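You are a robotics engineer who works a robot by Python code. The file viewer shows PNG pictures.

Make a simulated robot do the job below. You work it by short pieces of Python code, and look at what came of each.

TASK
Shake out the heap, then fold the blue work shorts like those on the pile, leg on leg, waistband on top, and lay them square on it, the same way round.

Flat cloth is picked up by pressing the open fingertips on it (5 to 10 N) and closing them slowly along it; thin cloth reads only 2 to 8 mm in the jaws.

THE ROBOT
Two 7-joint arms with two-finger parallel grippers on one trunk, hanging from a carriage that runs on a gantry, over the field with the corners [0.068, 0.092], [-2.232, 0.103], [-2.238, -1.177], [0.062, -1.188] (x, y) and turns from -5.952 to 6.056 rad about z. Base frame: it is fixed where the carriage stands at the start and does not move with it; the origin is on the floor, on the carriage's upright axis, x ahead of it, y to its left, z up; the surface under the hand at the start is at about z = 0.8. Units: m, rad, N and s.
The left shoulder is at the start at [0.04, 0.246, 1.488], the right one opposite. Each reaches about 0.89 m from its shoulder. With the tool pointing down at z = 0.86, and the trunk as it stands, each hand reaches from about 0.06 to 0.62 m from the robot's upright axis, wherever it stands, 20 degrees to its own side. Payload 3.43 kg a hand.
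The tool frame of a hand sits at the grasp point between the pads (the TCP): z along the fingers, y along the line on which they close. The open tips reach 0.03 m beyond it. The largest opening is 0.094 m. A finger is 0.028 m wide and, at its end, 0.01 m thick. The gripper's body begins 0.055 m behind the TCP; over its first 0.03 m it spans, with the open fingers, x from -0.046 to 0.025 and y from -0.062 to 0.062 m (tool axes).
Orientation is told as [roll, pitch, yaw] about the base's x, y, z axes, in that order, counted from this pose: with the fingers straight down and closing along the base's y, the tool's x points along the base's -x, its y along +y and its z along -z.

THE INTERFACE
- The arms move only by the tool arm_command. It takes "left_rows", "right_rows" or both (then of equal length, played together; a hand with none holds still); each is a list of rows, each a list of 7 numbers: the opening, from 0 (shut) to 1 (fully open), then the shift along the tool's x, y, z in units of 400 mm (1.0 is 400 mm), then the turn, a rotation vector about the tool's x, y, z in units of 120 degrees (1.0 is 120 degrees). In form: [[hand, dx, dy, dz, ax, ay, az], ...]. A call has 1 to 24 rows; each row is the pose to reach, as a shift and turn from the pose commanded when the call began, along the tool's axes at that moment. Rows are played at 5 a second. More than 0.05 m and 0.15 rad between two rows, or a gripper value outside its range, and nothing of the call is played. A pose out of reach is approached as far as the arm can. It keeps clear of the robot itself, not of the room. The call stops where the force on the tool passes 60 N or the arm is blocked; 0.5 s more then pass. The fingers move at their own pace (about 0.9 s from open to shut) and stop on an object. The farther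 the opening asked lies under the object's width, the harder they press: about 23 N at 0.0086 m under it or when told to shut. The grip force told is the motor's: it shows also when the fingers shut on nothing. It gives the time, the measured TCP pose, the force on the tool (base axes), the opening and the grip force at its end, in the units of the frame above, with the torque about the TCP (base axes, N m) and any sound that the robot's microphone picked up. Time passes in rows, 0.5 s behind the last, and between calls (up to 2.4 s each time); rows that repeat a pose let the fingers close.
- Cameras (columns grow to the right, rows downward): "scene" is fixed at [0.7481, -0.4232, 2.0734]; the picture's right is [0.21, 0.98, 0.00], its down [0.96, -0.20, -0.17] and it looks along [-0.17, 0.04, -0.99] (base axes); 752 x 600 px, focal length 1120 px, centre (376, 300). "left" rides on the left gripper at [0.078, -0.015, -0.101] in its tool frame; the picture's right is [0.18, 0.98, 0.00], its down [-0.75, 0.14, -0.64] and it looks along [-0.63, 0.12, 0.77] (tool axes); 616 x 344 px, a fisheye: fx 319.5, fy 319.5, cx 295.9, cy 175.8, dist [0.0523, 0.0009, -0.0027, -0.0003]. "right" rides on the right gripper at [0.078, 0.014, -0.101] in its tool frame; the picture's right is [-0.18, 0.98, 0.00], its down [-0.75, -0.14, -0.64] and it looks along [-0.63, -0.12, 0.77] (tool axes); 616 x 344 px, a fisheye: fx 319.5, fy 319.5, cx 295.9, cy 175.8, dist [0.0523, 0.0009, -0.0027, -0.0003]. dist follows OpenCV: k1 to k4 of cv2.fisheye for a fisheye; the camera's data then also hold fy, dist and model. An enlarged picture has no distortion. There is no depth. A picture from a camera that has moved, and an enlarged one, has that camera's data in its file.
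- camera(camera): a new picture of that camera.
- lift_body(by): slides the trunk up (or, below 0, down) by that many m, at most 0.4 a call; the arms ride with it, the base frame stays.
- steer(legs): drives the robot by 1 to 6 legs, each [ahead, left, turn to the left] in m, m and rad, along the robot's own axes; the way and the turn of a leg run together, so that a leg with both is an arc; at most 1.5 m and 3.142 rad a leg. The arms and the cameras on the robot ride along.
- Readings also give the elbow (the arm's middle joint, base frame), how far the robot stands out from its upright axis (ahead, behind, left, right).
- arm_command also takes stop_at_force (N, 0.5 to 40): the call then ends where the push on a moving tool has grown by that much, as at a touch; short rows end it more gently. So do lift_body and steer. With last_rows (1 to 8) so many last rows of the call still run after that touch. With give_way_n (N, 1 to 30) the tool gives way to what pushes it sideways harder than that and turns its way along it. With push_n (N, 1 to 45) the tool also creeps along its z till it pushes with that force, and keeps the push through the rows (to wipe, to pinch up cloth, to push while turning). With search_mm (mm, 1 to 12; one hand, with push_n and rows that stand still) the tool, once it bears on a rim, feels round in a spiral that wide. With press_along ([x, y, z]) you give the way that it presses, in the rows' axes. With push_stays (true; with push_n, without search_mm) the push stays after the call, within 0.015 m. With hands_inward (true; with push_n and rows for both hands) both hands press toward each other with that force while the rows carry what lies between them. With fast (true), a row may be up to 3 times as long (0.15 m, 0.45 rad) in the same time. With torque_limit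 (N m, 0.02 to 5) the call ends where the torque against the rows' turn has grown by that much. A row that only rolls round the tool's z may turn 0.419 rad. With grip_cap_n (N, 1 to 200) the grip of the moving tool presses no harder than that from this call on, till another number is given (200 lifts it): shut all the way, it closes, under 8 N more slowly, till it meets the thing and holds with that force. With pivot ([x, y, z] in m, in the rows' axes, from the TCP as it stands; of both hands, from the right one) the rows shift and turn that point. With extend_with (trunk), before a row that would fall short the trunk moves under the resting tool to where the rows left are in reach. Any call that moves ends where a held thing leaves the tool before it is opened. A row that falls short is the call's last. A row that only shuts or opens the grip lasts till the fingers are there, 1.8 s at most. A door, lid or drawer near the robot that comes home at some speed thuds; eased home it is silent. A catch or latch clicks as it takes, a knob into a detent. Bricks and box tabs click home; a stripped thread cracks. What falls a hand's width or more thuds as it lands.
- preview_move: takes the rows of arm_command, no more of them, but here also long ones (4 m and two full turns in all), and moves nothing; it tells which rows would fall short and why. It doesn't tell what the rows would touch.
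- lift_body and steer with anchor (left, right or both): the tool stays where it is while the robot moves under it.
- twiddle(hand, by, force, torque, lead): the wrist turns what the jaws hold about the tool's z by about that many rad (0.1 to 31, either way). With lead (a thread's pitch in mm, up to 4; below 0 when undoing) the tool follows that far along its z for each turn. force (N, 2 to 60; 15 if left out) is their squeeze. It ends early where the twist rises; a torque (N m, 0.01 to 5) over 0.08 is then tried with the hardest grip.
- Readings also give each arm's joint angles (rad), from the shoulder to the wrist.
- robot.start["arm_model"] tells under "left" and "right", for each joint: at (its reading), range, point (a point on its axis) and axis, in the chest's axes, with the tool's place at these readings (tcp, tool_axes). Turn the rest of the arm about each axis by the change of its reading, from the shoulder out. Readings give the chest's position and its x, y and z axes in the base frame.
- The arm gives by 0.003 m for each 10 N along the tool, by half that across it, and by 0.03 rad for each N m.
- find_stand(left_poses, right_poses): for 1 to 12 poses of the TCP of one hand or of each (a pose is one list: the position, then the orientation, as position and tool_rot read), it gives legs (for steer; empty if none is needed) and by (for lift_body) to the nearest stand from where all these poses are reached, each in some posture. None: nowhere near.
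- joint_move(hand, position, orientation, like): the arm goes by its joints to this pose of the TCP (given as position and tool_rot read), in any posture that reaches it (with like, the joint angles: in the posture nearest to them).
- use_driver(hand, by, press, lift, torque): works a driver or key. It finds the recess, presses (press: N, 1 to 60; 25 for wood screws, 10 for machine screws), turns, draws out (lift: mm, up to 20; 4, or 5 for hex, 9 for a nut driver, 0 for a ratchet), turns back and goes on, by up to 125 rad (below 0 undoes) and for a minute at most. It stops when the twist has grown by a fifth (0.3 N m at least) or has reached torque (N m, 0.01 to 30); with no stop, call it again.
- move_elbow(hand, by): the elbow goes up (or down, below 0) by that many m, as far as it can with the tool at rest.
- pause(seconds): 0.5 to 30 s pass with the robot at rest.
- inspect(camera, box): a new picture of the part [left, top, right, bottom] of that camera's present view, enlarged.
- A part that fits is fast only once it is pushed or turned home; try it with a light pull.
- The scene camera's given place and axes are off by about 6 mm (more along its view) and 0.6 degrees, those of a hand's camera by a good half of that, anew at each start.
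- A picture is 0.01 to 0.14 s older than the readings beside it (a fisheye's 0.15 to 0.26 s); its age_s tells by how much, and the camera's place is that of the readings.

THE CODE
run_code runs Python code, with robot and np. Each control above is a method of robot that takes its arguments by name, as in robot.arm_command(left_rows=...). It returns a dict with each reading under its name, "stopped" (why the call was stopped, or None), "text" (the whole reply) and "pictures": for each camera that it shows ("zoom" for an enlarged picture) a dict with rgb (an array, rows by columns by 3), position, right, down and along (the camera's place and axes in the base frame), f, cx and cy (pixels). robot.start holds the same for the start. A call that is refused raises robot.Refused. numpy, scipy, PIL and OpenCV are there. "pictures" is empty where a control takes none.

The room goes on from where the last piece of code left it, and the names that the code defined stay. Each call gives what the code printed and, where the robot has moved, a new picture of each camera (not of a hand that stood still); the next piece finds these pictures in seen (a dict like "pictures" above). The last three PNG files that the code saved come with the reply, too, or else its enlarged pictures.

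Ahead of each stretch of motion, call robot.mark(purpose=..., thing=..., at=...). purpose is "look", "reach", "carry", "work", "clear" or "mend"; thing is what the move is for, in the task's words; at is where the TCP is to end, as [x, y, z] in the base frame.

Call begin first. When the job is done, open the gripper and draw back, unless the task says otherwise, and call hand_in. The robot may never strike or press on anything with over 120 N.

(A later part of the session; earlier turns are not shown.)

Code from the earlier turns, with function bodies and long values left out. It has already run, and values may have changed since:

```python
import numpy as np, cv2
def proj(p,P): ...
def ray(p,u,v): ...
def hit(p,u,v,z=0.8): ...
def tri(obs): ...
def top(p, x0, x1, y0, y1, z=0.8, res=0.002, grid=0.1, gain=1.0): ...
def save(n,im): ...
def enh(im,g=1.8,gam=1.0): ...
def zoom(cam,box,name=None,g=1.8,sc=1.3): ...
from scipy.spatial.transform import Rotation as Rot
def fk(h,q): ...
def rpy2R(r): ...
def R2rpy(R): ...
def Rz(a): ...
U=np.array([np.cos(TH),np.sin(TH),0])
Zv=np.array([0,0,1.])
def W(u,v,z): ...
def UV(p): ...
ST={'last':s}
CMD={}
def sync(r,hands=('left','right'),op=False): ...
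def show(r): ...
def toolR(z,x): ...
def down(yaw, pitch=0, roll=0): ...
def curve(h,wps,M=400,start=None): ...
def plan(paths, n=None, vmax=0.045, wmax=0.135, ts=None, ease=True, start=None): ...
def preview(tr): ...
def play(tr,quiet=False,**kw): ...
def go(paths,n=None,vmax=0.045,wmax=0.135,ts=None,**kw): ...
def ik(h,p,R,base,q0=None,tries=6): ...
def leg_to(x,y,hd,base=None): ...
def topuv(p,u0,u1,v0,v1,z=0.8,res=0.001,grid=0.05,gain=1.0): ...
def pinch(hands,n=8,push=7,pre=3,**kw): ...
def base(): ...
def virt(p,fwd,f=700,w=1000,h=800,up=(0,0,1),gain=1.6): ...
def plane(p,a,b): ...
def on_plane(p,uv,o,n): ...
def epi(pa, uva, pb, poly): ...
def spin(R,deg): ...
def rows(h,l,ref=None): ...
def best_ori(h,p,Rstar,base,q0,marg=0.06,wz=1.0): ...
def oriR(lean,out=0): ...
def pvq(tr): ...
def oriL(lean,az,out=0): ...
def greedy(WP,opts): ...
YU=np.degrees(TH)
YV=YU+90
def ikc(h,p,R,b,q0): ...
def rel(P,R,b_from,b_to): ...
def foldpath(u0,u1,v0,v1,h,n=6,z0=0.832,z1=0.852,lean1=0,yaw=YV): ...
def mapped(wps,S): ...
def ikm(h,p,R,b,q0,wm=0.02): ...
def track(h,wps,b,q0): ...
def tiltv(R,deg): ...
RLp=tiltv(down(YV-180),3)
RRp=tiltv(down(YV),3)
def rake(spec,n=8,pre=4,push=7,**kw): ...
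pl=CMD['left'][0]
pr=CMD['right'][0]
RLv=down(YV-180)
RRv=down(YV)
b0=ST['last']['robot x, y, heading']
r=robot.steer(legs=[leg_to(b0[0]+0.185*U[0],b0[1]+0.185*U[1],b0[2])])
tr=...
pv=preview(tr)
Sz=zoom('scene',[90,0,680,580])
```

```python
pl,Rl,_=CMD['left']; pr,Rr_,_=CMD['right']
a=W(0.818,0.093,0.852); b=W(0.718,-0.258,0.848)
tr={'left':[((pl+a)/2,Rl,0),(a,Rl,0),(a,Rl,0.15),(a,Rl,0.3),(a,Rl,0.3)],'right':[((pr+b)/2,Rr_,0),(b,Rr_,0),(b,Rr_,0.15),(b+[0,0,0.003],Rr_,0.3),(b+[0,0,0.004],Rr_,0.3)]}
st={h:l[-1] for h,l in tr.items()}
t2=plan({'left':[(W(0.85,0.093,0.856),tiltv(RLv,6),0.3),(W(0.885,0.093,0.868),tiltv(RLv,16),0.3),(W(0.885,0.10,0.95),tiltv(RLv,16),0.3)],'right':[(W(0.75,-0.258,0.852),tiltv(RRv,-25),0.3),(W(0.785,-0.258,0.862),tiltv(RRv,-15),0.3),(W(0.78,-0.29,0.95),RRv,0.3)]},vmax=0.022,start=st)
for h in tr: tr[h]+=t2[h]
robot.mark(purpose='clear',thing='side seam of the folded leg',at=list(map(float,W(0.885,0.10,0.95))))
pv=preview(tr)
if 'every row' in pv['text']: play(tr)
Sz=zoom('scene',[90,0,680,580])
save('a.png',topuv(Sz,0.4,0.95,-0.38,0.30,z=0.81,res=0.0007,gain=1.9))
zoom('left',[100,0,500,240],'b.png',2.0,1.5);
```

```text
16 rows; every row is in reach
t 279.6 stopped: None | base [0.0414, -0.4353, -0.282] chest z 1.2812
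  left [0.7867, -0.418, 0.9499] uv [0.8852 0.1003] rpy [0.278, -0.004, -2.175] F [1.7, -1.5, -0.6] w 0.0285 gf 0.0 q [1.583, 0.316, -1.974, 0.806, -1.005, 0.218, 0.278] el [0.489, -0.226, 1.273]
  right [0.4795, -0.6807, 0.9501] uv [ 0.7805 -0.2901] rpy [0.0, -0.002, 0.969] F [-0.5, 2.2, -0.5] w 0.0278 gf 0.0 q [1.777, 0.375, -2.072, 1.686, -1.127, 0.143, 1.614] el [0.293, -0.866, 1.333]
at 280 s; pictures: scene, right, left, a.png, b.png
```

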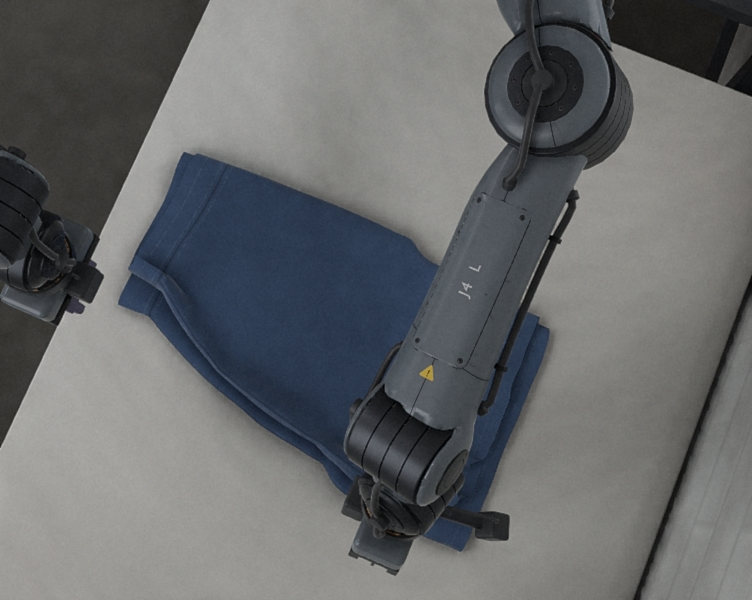

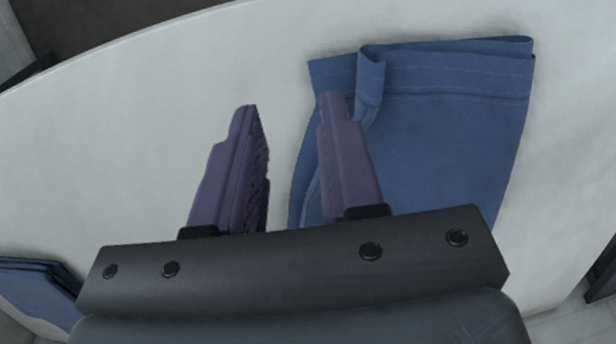

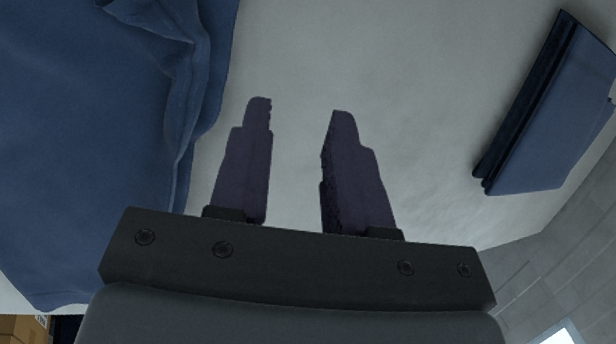

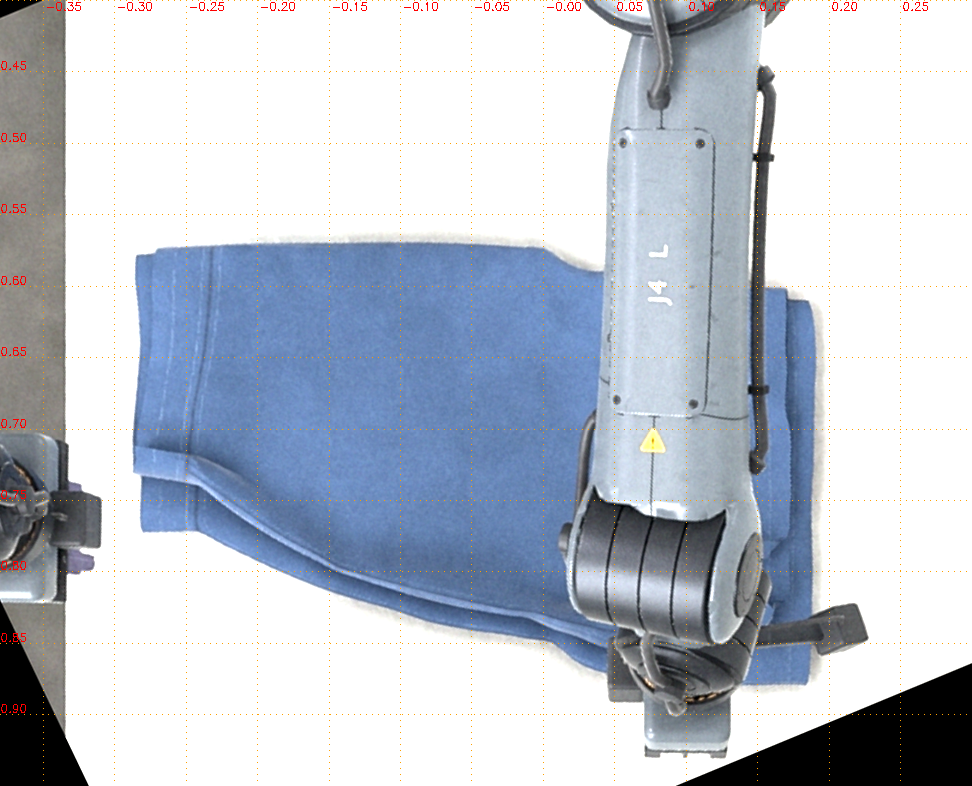

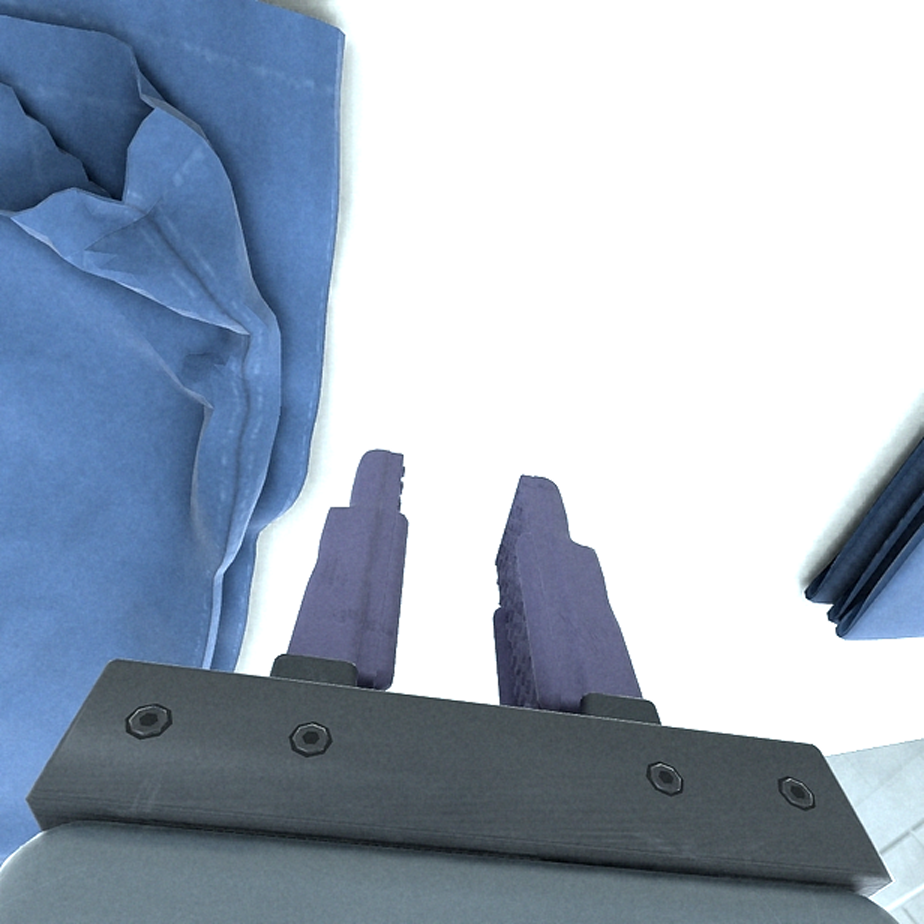

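```python
Ra=zoom('right',[295,25,415,135],'a.png',2.2,1.5)
La=zoom('left',[75,0,245,130],'b.png',2.5,1.5)
Sa=zoom('scene',[105,230,215,340],'c.png',2.6,1.3)
```

```text
at 280 s; pictures: a.png, b.png, c.png
```

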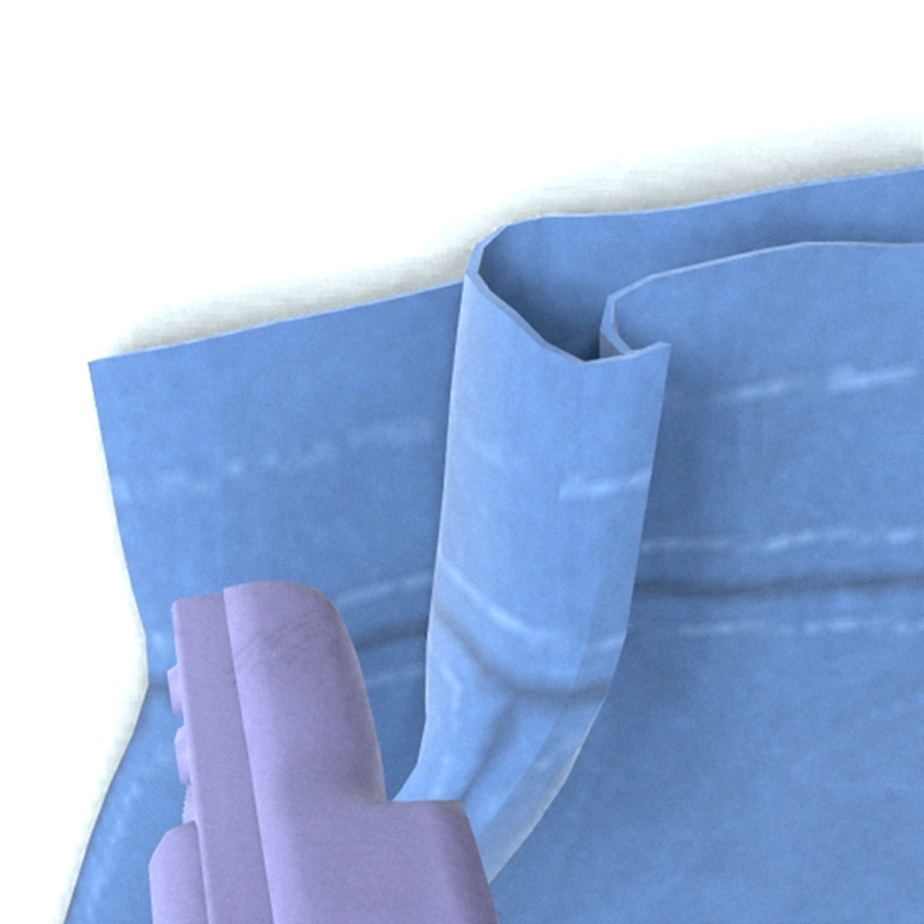

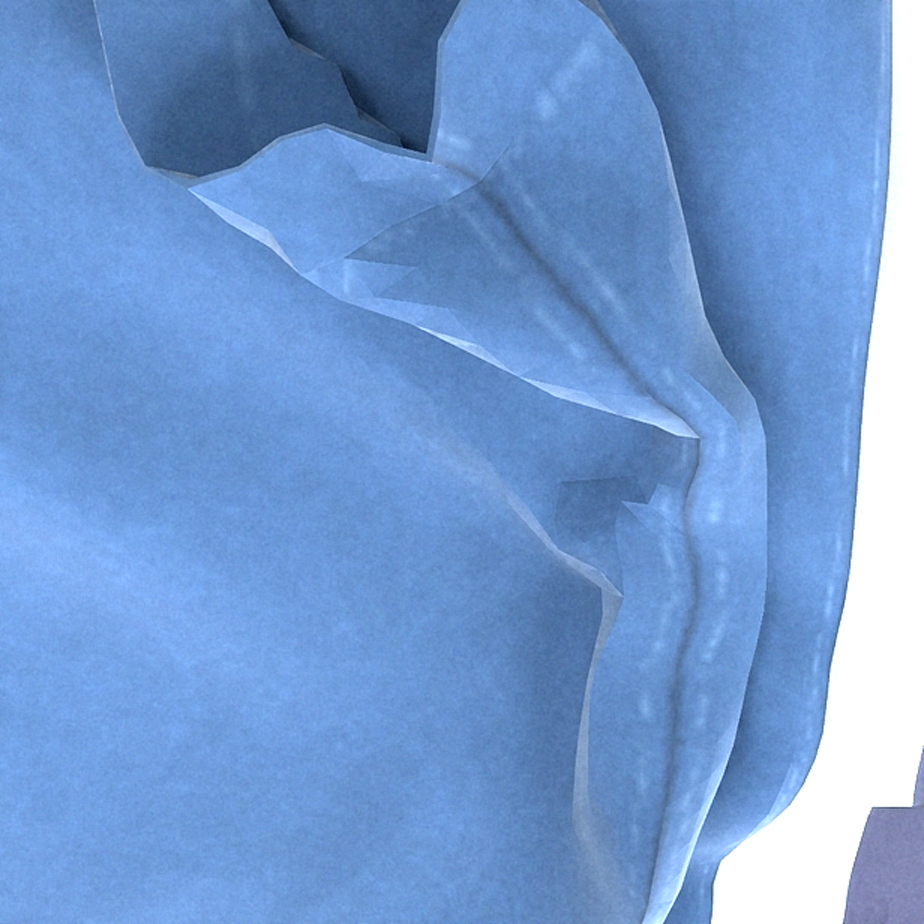

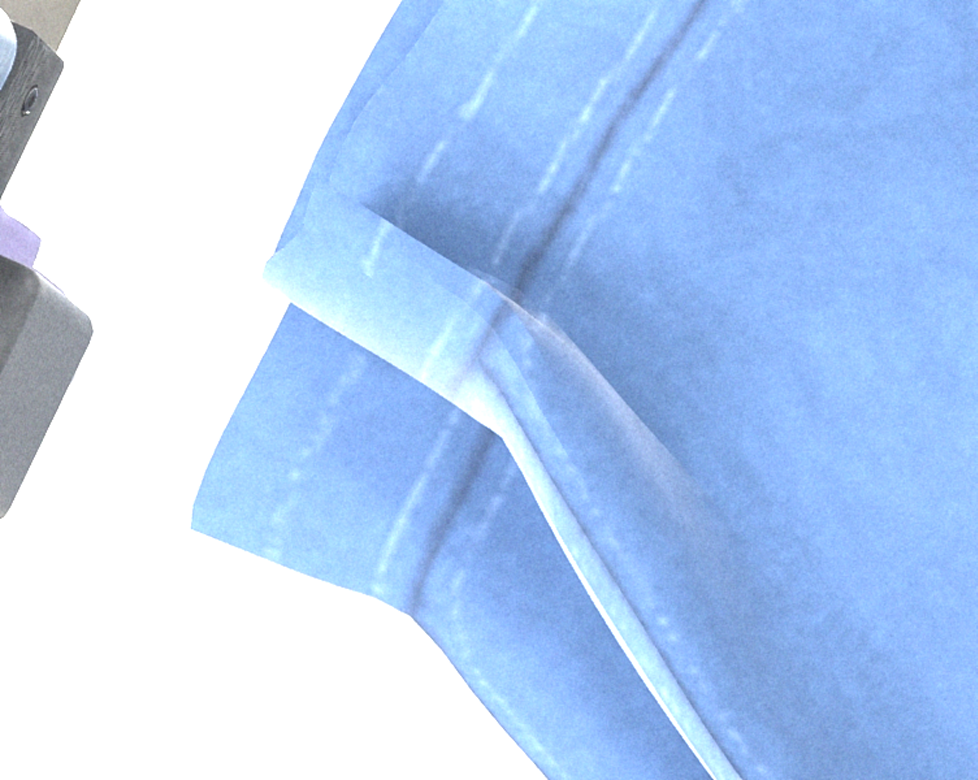

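```python
robot.mark(purpose='mend',thing='bunched hem corner of the top leg',at=list(map(float,W(0.815,0.15,0.85))))
tr=plan({'left':[(W(0.815,0.15,0.91),RLv,0.45)]},vmax=0.03); pv=preview(tr)
if 'every row' in pv['text']: play(tr)
Lb=zoom('left',[190,0,420,170],'a.png',2.4,1.7)
save('b.png',topuv(Lb,0.72,0.92,0.02,0.22,z=0.82,res=0.00025,gain=2.2,grid=0.02))
```

```text
3 rows; every row is in reach
t 280.6 stopped: None | base [0.0414, -0.4352, -0.282] chest z 1.2813
  left [0.7565, -0.3382, 0.9092] uv [0.8151 0.1491] rpy [0.0, 0.0, -2.176] F [0.3, -2.5, -0.8] w 0.0419 gf 0.2 q [1.527, 0.239, -2.149, 0.564, -1.19, 0.463, 0.106] el [0.486, -0.25, 1.249]
  right [0.4796, -0.6808, 0.9499] uv [ 0.7806 -0.2901] rpy [0.0, 0.0, 0.969] F [-0.4, 1.7, -0.4] w 0.0278 gf 0.1 q [1.775, 0.374, -2.072, 1.684, -1.127, 0.143, 1.613] el [0.293, -0.866, 1.333]
at 281 s; pictures: scene, left, a.png, b.png
```

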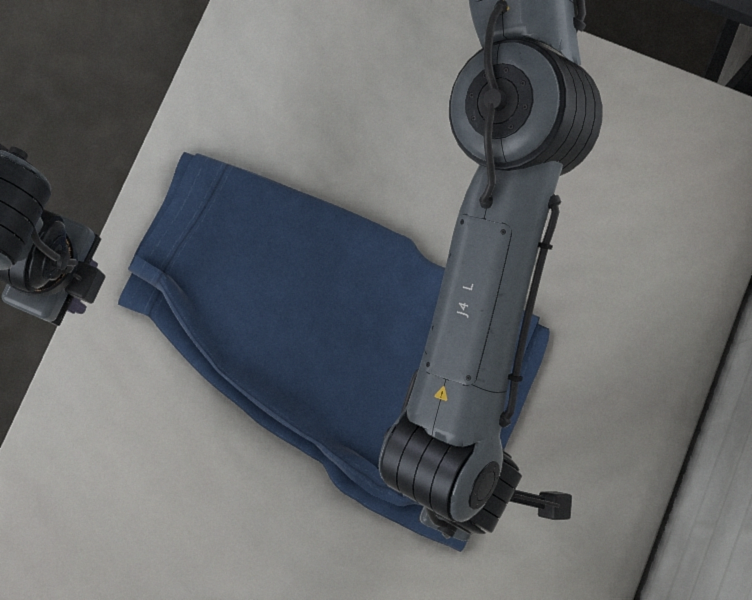

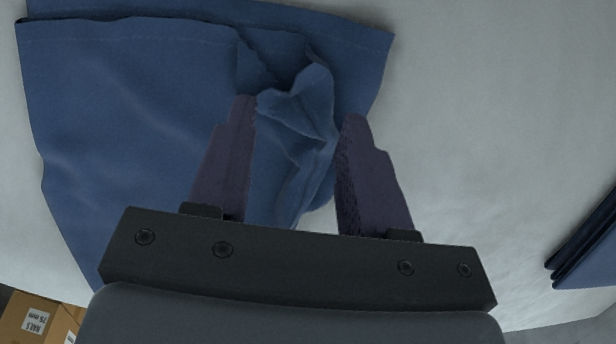

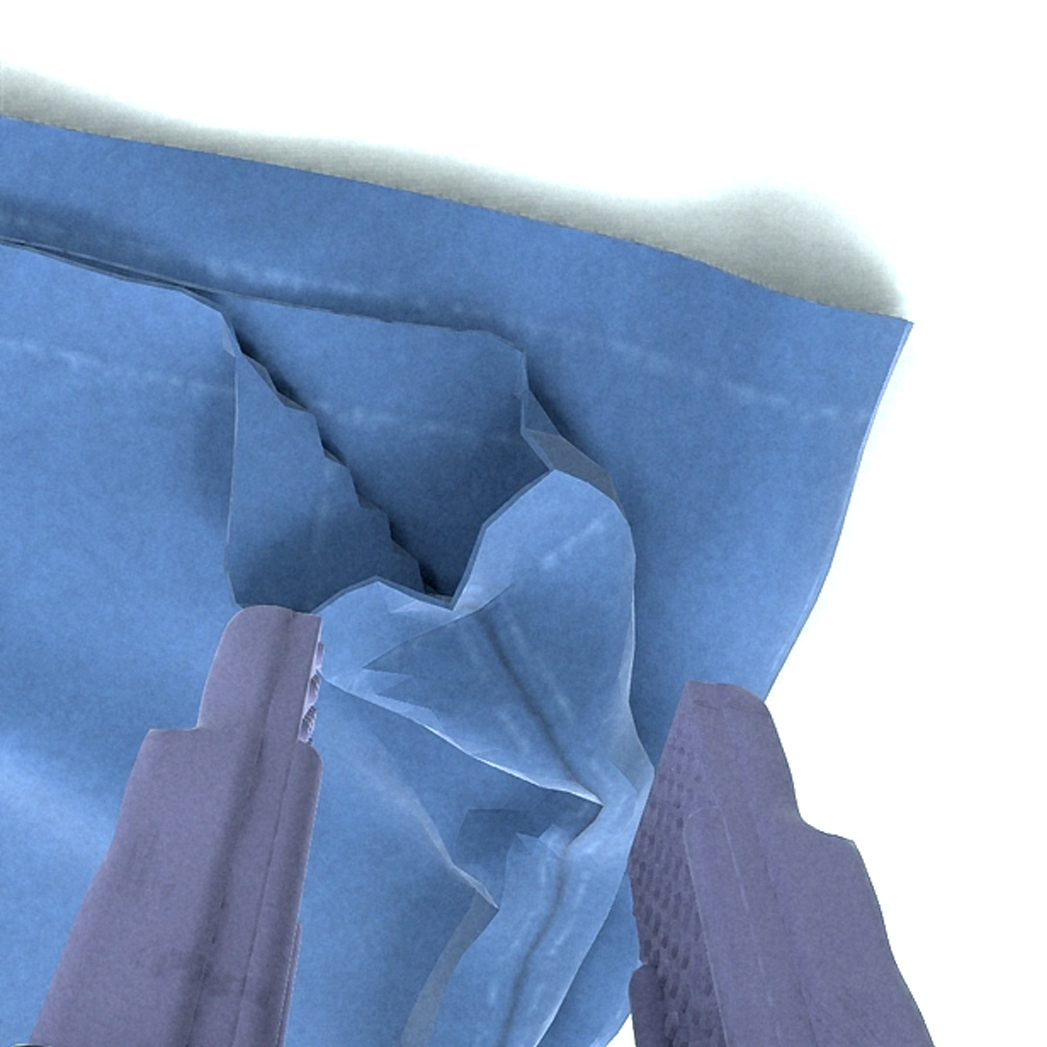

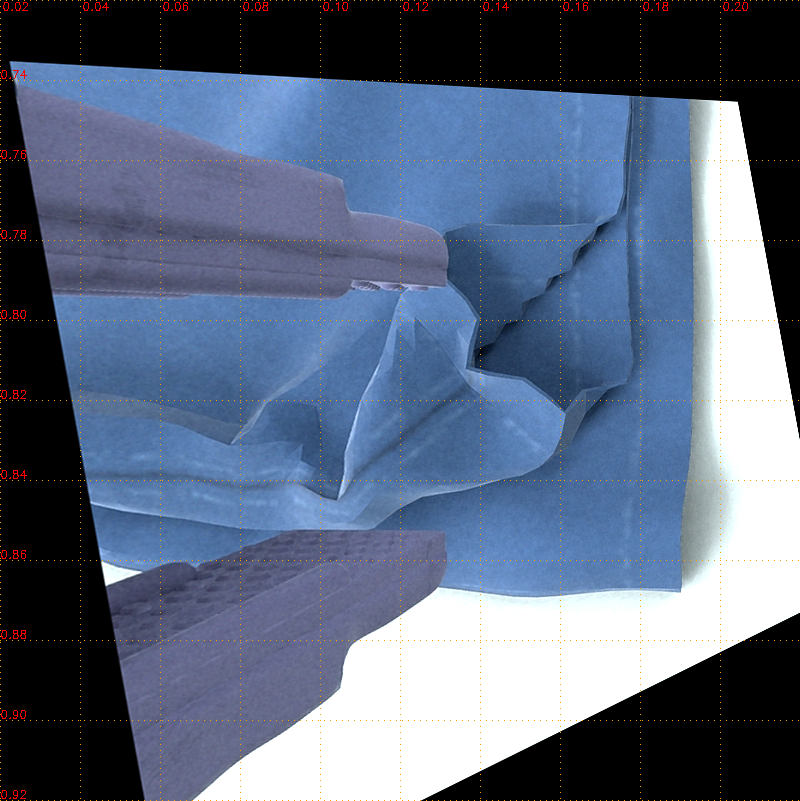

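```python
print(UV(tri([(La,432/1.5,160/1.5),(Lb,453/1.7,607/1.7)])[0]),UV(tri([(La,697/1.5,437/1.5),(Lb,602/1.7,803/1.7)])[0]),UV(tri([(La,325/1.5,126/1.5),(Lb,378/1.7,580/1.7)])[0]))
az=36; dS=W(np.cos(np.radians(az)),np.sin(np.radians(az)),0)
RB=down(YV-180+az); RB=Rot.from_rotvec(np.cross(dS,Zv)*np.radians(22)).as_matrix()@RB; print(UV(RB[:,2]))
def lowtip(R,o=0):
    hy=o*0.094/2+0.011
    return min((R@[sx*0.014,sy*hy,0.03])[2] for sx in(1,-1) for sy in (1,-1))
zt=0.8105-lowtip(RB); print(zt)
A=W(0.752,0.105,zt)-0.011*dS; Bq=A+0.15*dS
tr=plan({'left':[(A+[0,0,0.03],RB,0),(A,RB,0)]},vmax=0.025)
t2=plan({'left':[(Bq,RB,0),(Bq+[0,0,0.06],RB,0)]},vmax=0.018,start={'left':tr['left'][-1]})
tr['left']+=t2['left']; pv=preview(tr)
```

```text
[0.8127 0.1375 0.8207] [0.846 0.103 0.817] [0.8003 0.1394 0.8198]
[ 0.3031  0.2202 -0.9272]
0.8424361881645787
29 rows; every row is in reach
at 281 s; pictures: scene
```

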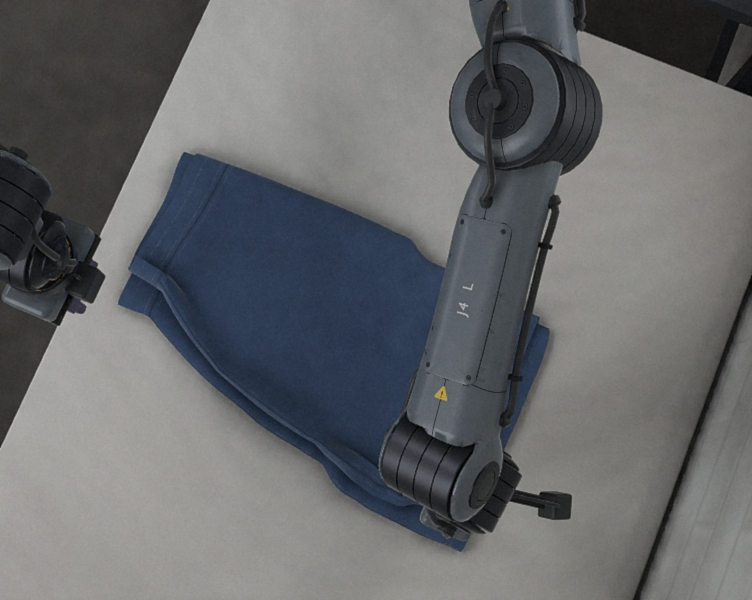

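```python
RB=Rot.from_rotvec(np.cross(dS,Zv)*np.radians(20)).as_matrix()@down(YV-180+az)
o=0.7; offs=[RB@[0,s_*o*0.094/2,0.03] for s_ in (1,-1)]; off=min(offs,key=lambda a:a[2]); print(UV(off))
A=W(0.752,0.108,0.8115)-off; Bq=A+0.14*dS
robot.mark(purpose='mend',thing='brush the hem corner flat',at=list(map(float,Bq)))
tr=plan({'left':[(A+[0,0,0.025],RB,o),(A,RB,o)]},vmax=0.025); pv=preview(tr)
t2=plan({'left':[(Bq,RB,o)]},vmax=0.015,start={'left':tr['left'][-1]})
print(pvq({'left':tr['left']+t2['left']}))
play(tr); Lc=zoom('left',[130,0,450,220],'a.png',2.2,1.3)
```

```text
[-0.0167 -0.0121 -0.0394]
8 rows; every row is in reach
every row is in reach
t 282.6 stopped: None | base [0.0414, -0.4353, -0.282] chest z 1.2823
  left [0.7017, -0.3357, 0.8502] uv [0.7685 0.1201] rpy [0.349, -0.002, -1.545] F [0.2, -1.8, 1.0] w 0.0658 gf 0.0 q [1.4, 0.635, -1.874, 1.347, -0.956, -0.342, 0.997] el [0.472, -0.119, 1.224]
  right [0.4793, -0.6806, 0.9497] uv [ 0.7802 -0.2901] rpy [0.0, 0.0, 0.969] F [-0.3, 0.6, 0.5] w 0.0278 gf 0.1 q [1.773, 0.374, -2.073, 1.684, -1.126, 0.141, 1.613] el [0.294, -0.866, 1.333]
at 283 s; pictures: scene, left, a.png
```

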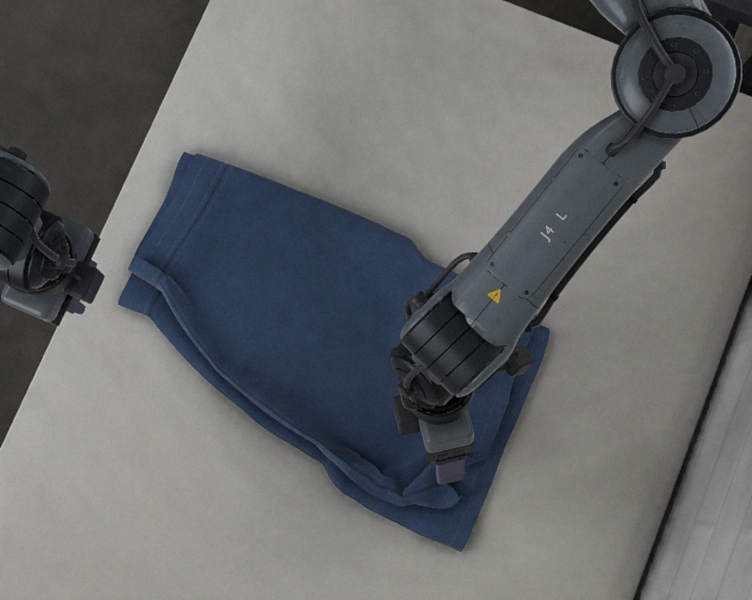

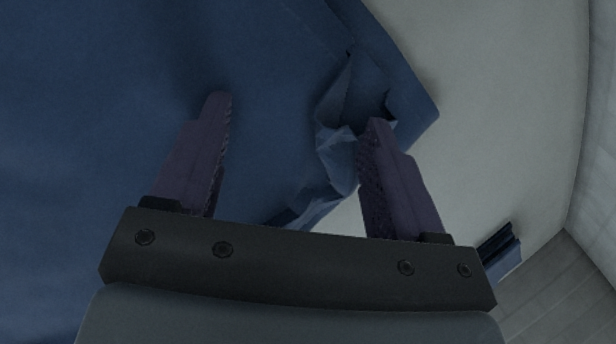

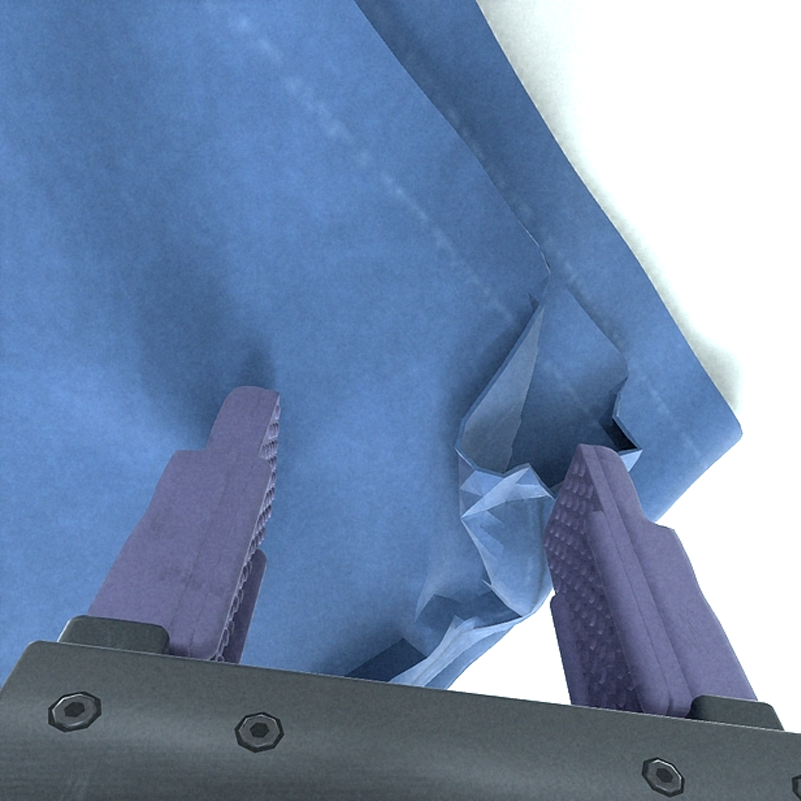

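```python
Bq=A+0.14*dS+[0,0,0.001]
go({'left':[(A+0.07*dS+[0,0,0.001],RB,o),(Bq,RB,o),(Bq+[0,0,0.06]-0.01*dS,RB,o)]},vmax=0.016)
Lc=zoom('left',[60,0,400,220],'a.png',2.2,1.5)
```

```text
t 286.6 stopped: None | base [0.0414, -0.4353, -0.282] chest z 1.2814
  left [0.8322, -0.3326, 0.9115] uv [0.8744 0.1965] rpy [0.351, 0.0, -1.539] F [0.6, -1.6, -0.6] w 0.0658 gf 0.0 q [1.525, 0.302, -2.143, 0.646, -0.901, 0.175, 0.838] el [0.488, -0.228, 1.25]
  right [0.4793, -0.6808, 0.9497] uv [ 0.7804 -0.2903] rpy [0.002, 0.0, 0.969] F [0.3, 0.3, 0.5] w 0.0278 gf 0.1 q [1.775, 0.375, -2.072, 1.684, -1.127, 0.143, 1.613] el [0.293, -0.866, 1.333]
at 287 s; pictures: scene, left, a.png
```

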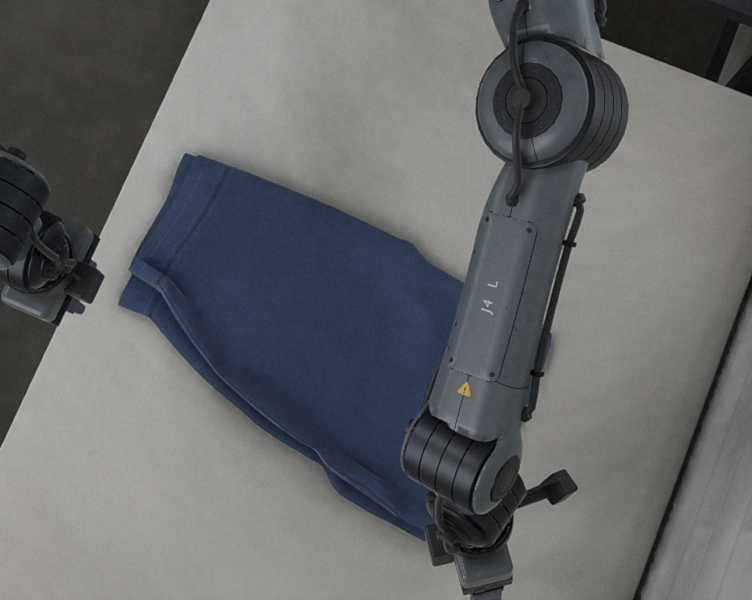

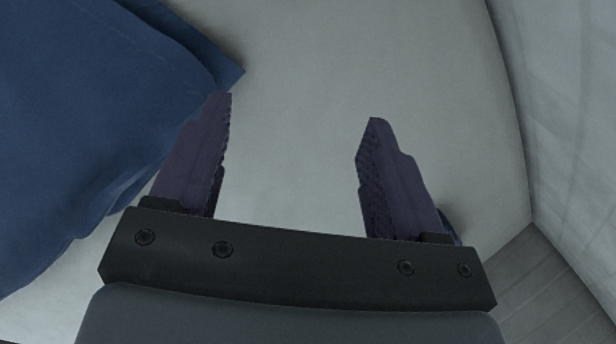

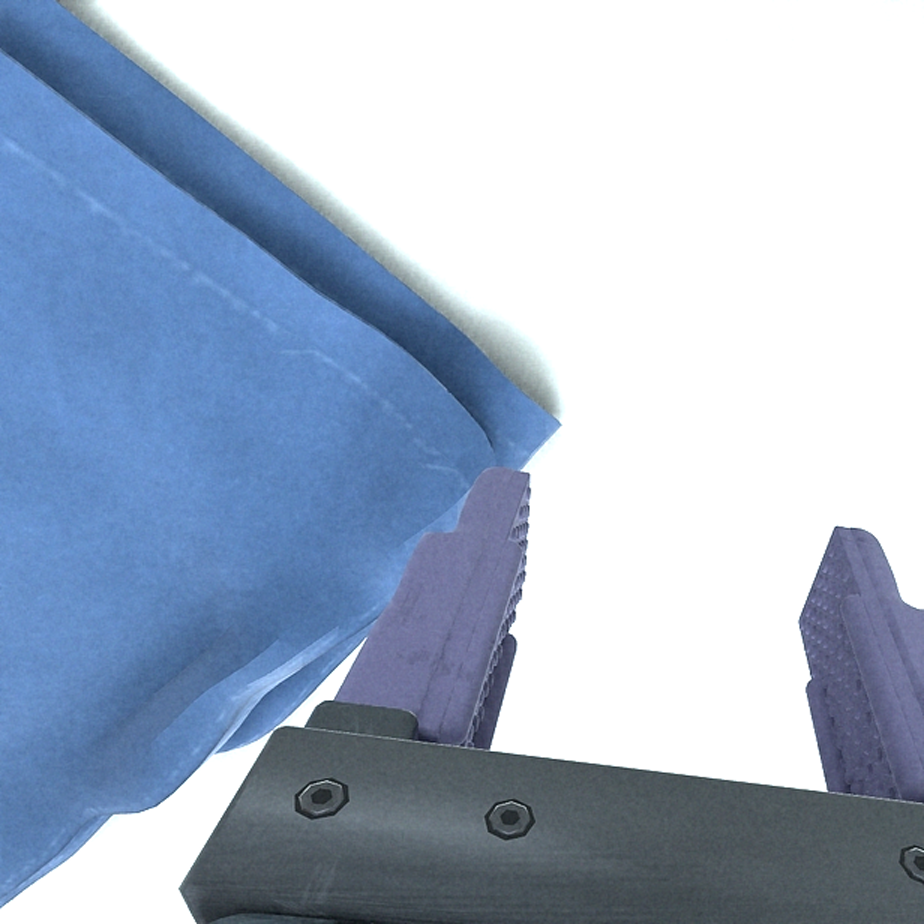

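```python
RB2=tiltv(RRv,20); o=0.7
off=min([RB2@[0,s_*o*0.094/2,0.03] for s_ in (1,-1)],key=lambda a:a[2])
A=W(0.682,-0.258,0.8125)-off; Bq=A+0.105*U
robot.mark(purpose='mend',thing='brush the curled waistband end flat',at=list(map(float,Bq)))
RLw=down(YU)
tr=plan({'right':[(A+W(0.01,-0.005,0.05),RB2,o),(A,RB2,o)],'left':[(W(0.65,0.08,0.97),down(YU-22,0,0),0.7),(W(0.52,0.0,0.98),RLw,0.7)]},vmax=0.04); pv=preview(tr)
if 'every row' in pv['text']:
    play(tr,quiet=True)
    go({'right':[(Bq,RB2,o),(Bq+W(0.02,-0.03,0.07),RB2,o)]},vmax=0.018)
Sz=zoom('scene',[90,80,620,590])
save('a.png',topuv(Sz,0.5,0.95,-0.36,0.30,z=0.81,res=0.0006,gain=1.9))
```

```text
12 rows; every row is in reach
t 292.8 stopped: None | base [0.0414, -0.4353, -0.282] chest z 1.2815
  left [0.4289, -0.294, 0.9802] uv [5.2e-01 2.0e-04] rpy [-0.003, -0.004, -0.602] F [1.7, -1.6, 0.7] w 0.0658 gf 0.0 q [1.826, 0.958, -2.007, 2.365, -1.302, -0.059, 2.62] el [0.428, -0.019, 1.324]
  right [0.5195, -0.706, 0.9218] uv [ 0.8278 -0.2883] rpy [-0.346, -0.005, 0.97] F [-0.3, 0.9, -1.9] w 0.0667 gf 0.0 q [1.716, 0.346, -2.114, 1.689, -1.086, -0.265, 1.648] el [0.301, -0.859, 1.313]
at 293 s; pictures: scene, right, left, a.png
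```

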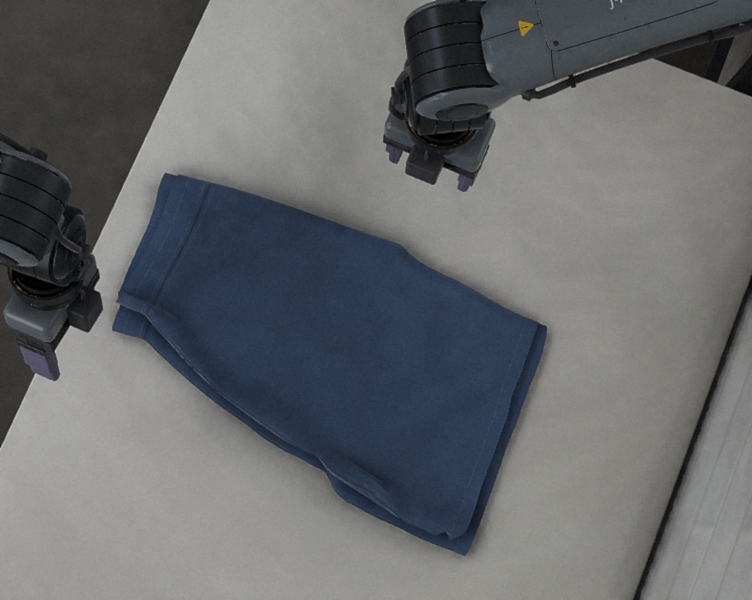

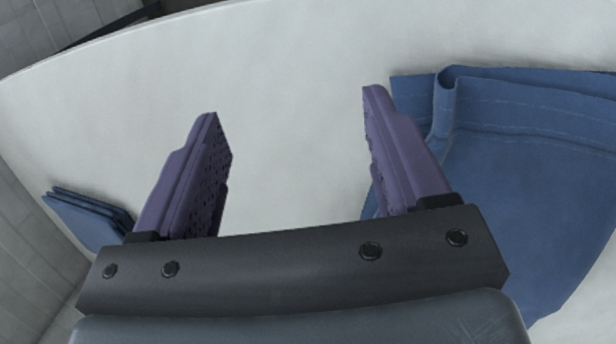

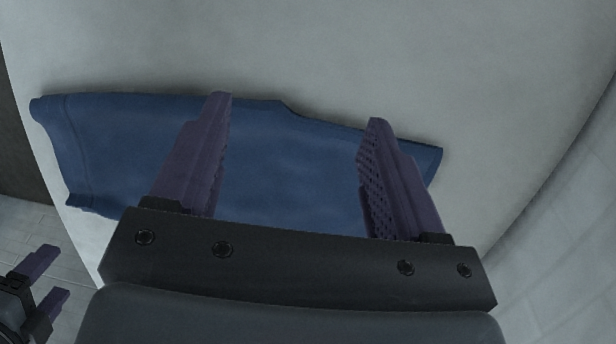

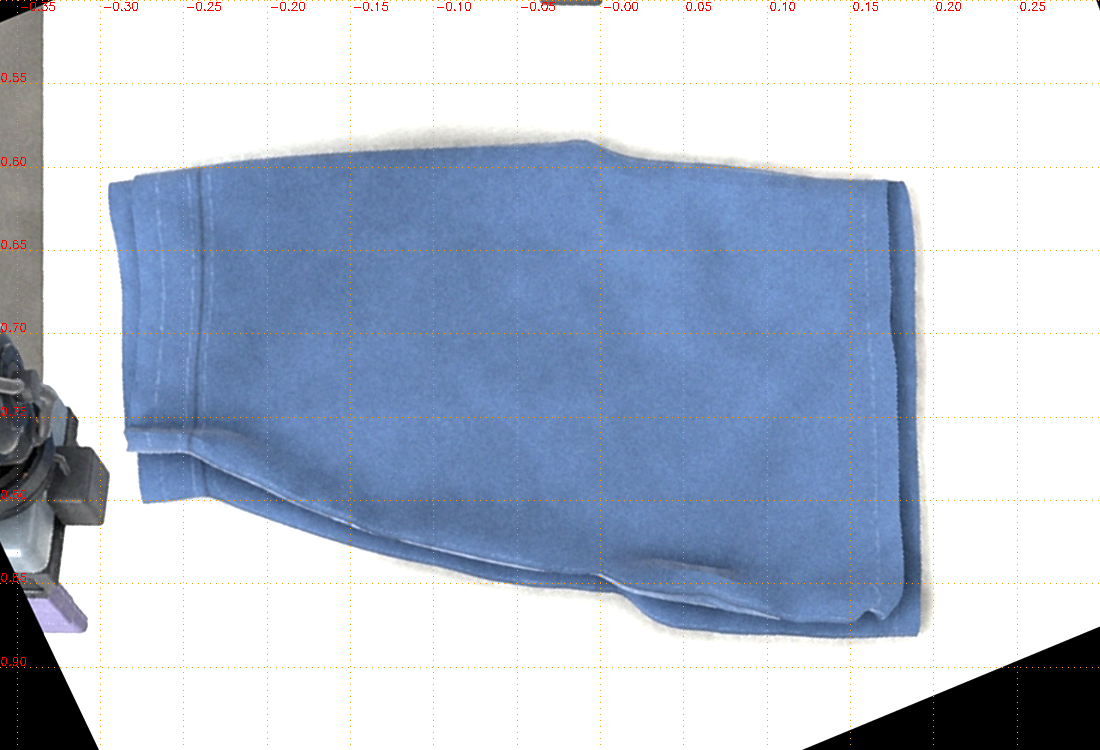

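```python
rot=4.5; EU=W(np.cos(np.radians(rot)),np.sin(np.radians(rot)),0); EV=np.cross(Zv,EU)
def leanto(R,d,deg): return Rot.from_rotvec(np.cross(d,Zv)*np.radians(deg)).as_matrix()@R
RW=leanto(down(YU+rot),EV,6.5); o=0.68
GW=W(0.708,-0.286,0)+EV*(o*0.094/2-0.007-0.003); GW[2]=0.843
for s_ in (1,-1): print(UV(GW+RW@[0,s_*o*0.047,0.03]))
robot.mark(purpose='reach',thing='waistband of the shorts',at=list(map(float,GW)))
tr=plan({'left':[(W(0.63,-0.16,0.96),down(YU+2),o),(GW+[0,0,0.045],RW,o)],'right':[(W(0.83,-0.43,0.97),down(YV,25),0.7),(W(0.84,-0.52,1.0),down(YV+8,55),0.7)]},vmax=0.04); pv=preview(tr)
if 'every row' in pv['text']: play(tr)
Lc=zoom('left',[130,0,470,240],'b.png',2.0,1.3)
save('a.png',topuv(Lc,0.58,0.84,-0.36,-0.16,z=0.808,res=0.0004,gain=1.7,grid=0.02))
```

```text
[ 0.7035 -0.2291  0.8168]
[ 0.7085 -0.2924  0.8096]
11 rows; every row is in reach
t 295.5 stopped: None | base [0.0414, -0.4352, -0.282] chest z 1.284
  left [0.4335, -0.6173, 0.8881] uv [ 0.7067 -0.2638] rpy [0.113, 0.002, -0.52] F [0.8, -0.8, -0.9] w 0.0658 gf 0.0 q [1.557, -0.169, -1.998, 1.354, -1.262, 0.047, 2.869] el [0.442, -0.383, 1.267]
  right [0.3983, -0.9043, 0.9992] uv [ 0.84   -0.5204] rpy [0.0, -0.96, 1.107] F [0.1, 0.8, 0.5] w 0.0667 gf 0.1 q [1.724, 1.337, -2.121, 1.662, -0.571, 0.805, 0.756] el [0.023, -1.022, 1.284]
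at 295 s; pictures: scene, right, left, b.png, a.png
```

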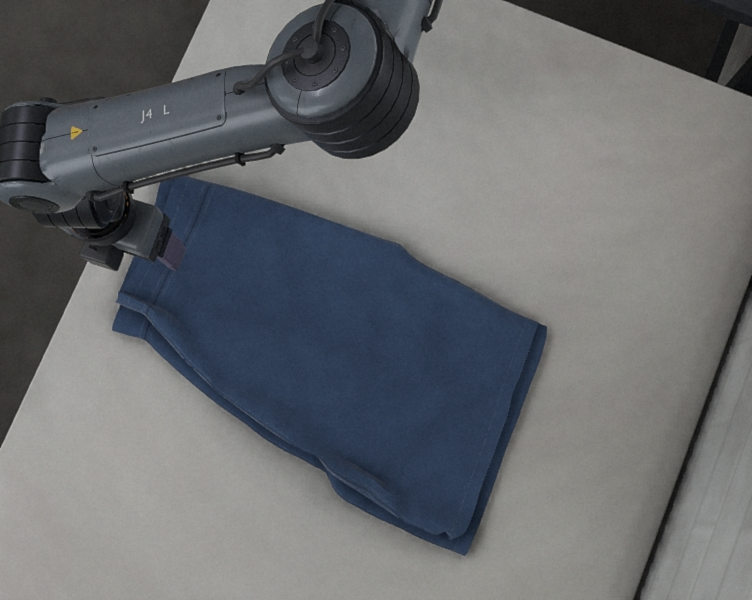

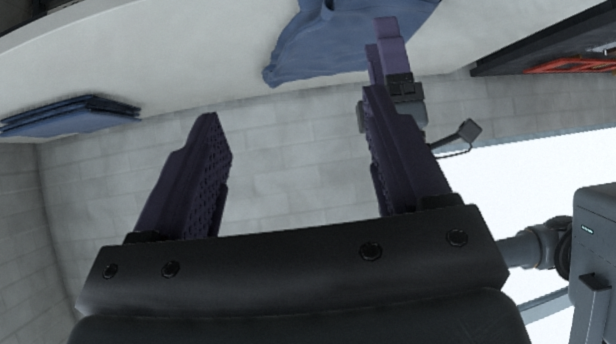

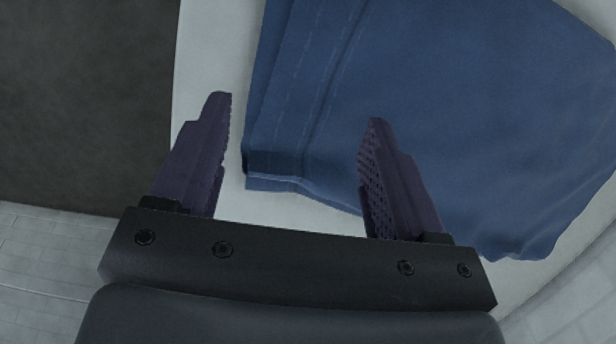

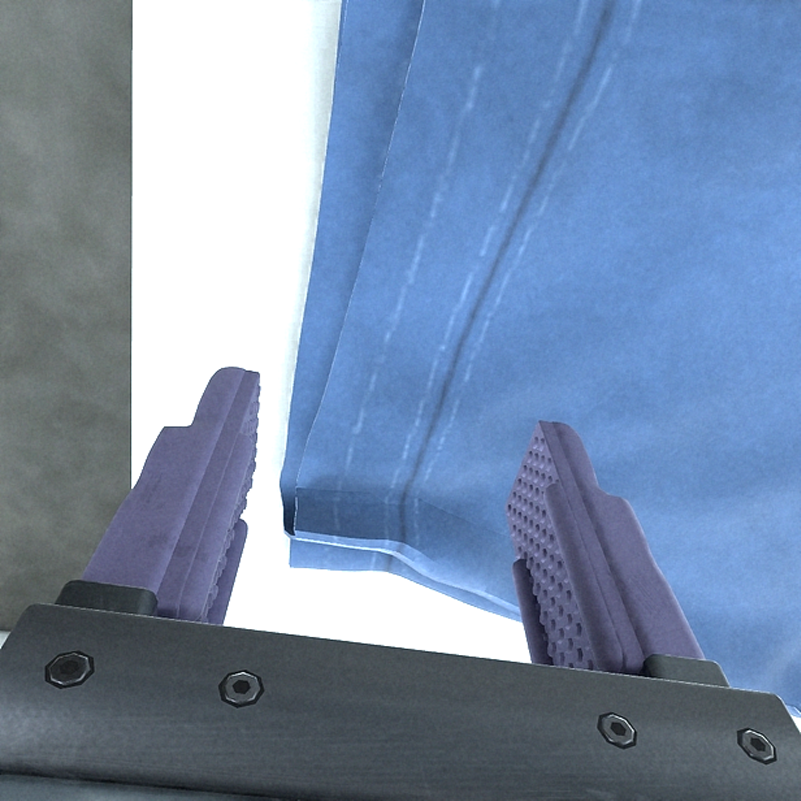

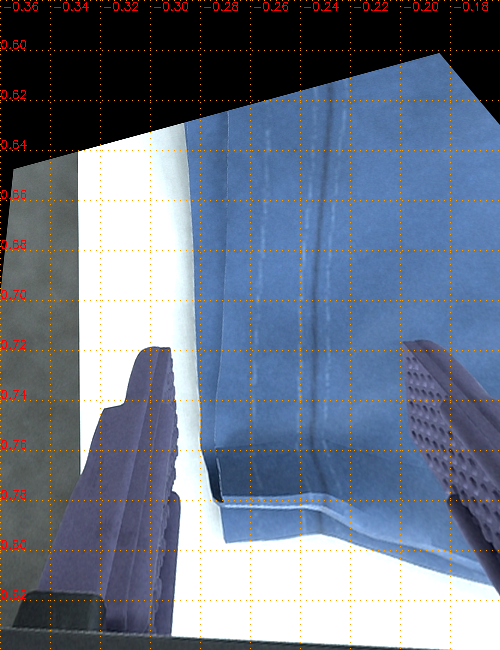

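```python
GW2=GW+0.004*EV; GW2[2]=0.840
go({'left':[(GW2,RW,o)]},n=3,quiet=True)
r=rake({'left':EV},pre=5,push=8)
Lc=zoom('left',[170,20,430,220],'b.png',2.2,1.3)
Rc=zoom('right',[290,0,480,130],'a.png',2.0,1.4)
```

```text
NOTE None ['left'] ["left joints allow a turn about the tool's z of: [6.109, -0.349]"]
t 299.8 stopped: None | base [0.0414, -0.4353, -0.282] chest z 1.284
  left [0.4493, -0.5907, 0.8337] uv [ 0.7047 -0.2329] rpy [0.113, 0.002, -0.525] F [0.9, -4.1, 7.2] w 0.0131 gf 22.9 q [1.461, -0.117, -2.063, 1.316, -1.189, -0.026, 2.793] el [0.447, -0.365, 1.233]
  right [0.3984, -0.9049, 0.9994] uv [ 0.8404 -0.5208] rpy [0.0, -0.958, 1.107] F [0.2, 2.0, 0.8] w 0.0667 gf 0.0 q [1.724, 1.337, -2.121, 1.662, -0.571, 0.803, 0.757] el [0.023, -1.022, 1.284]
at 300 s; pictures: scene, left, b.png, a.png
```

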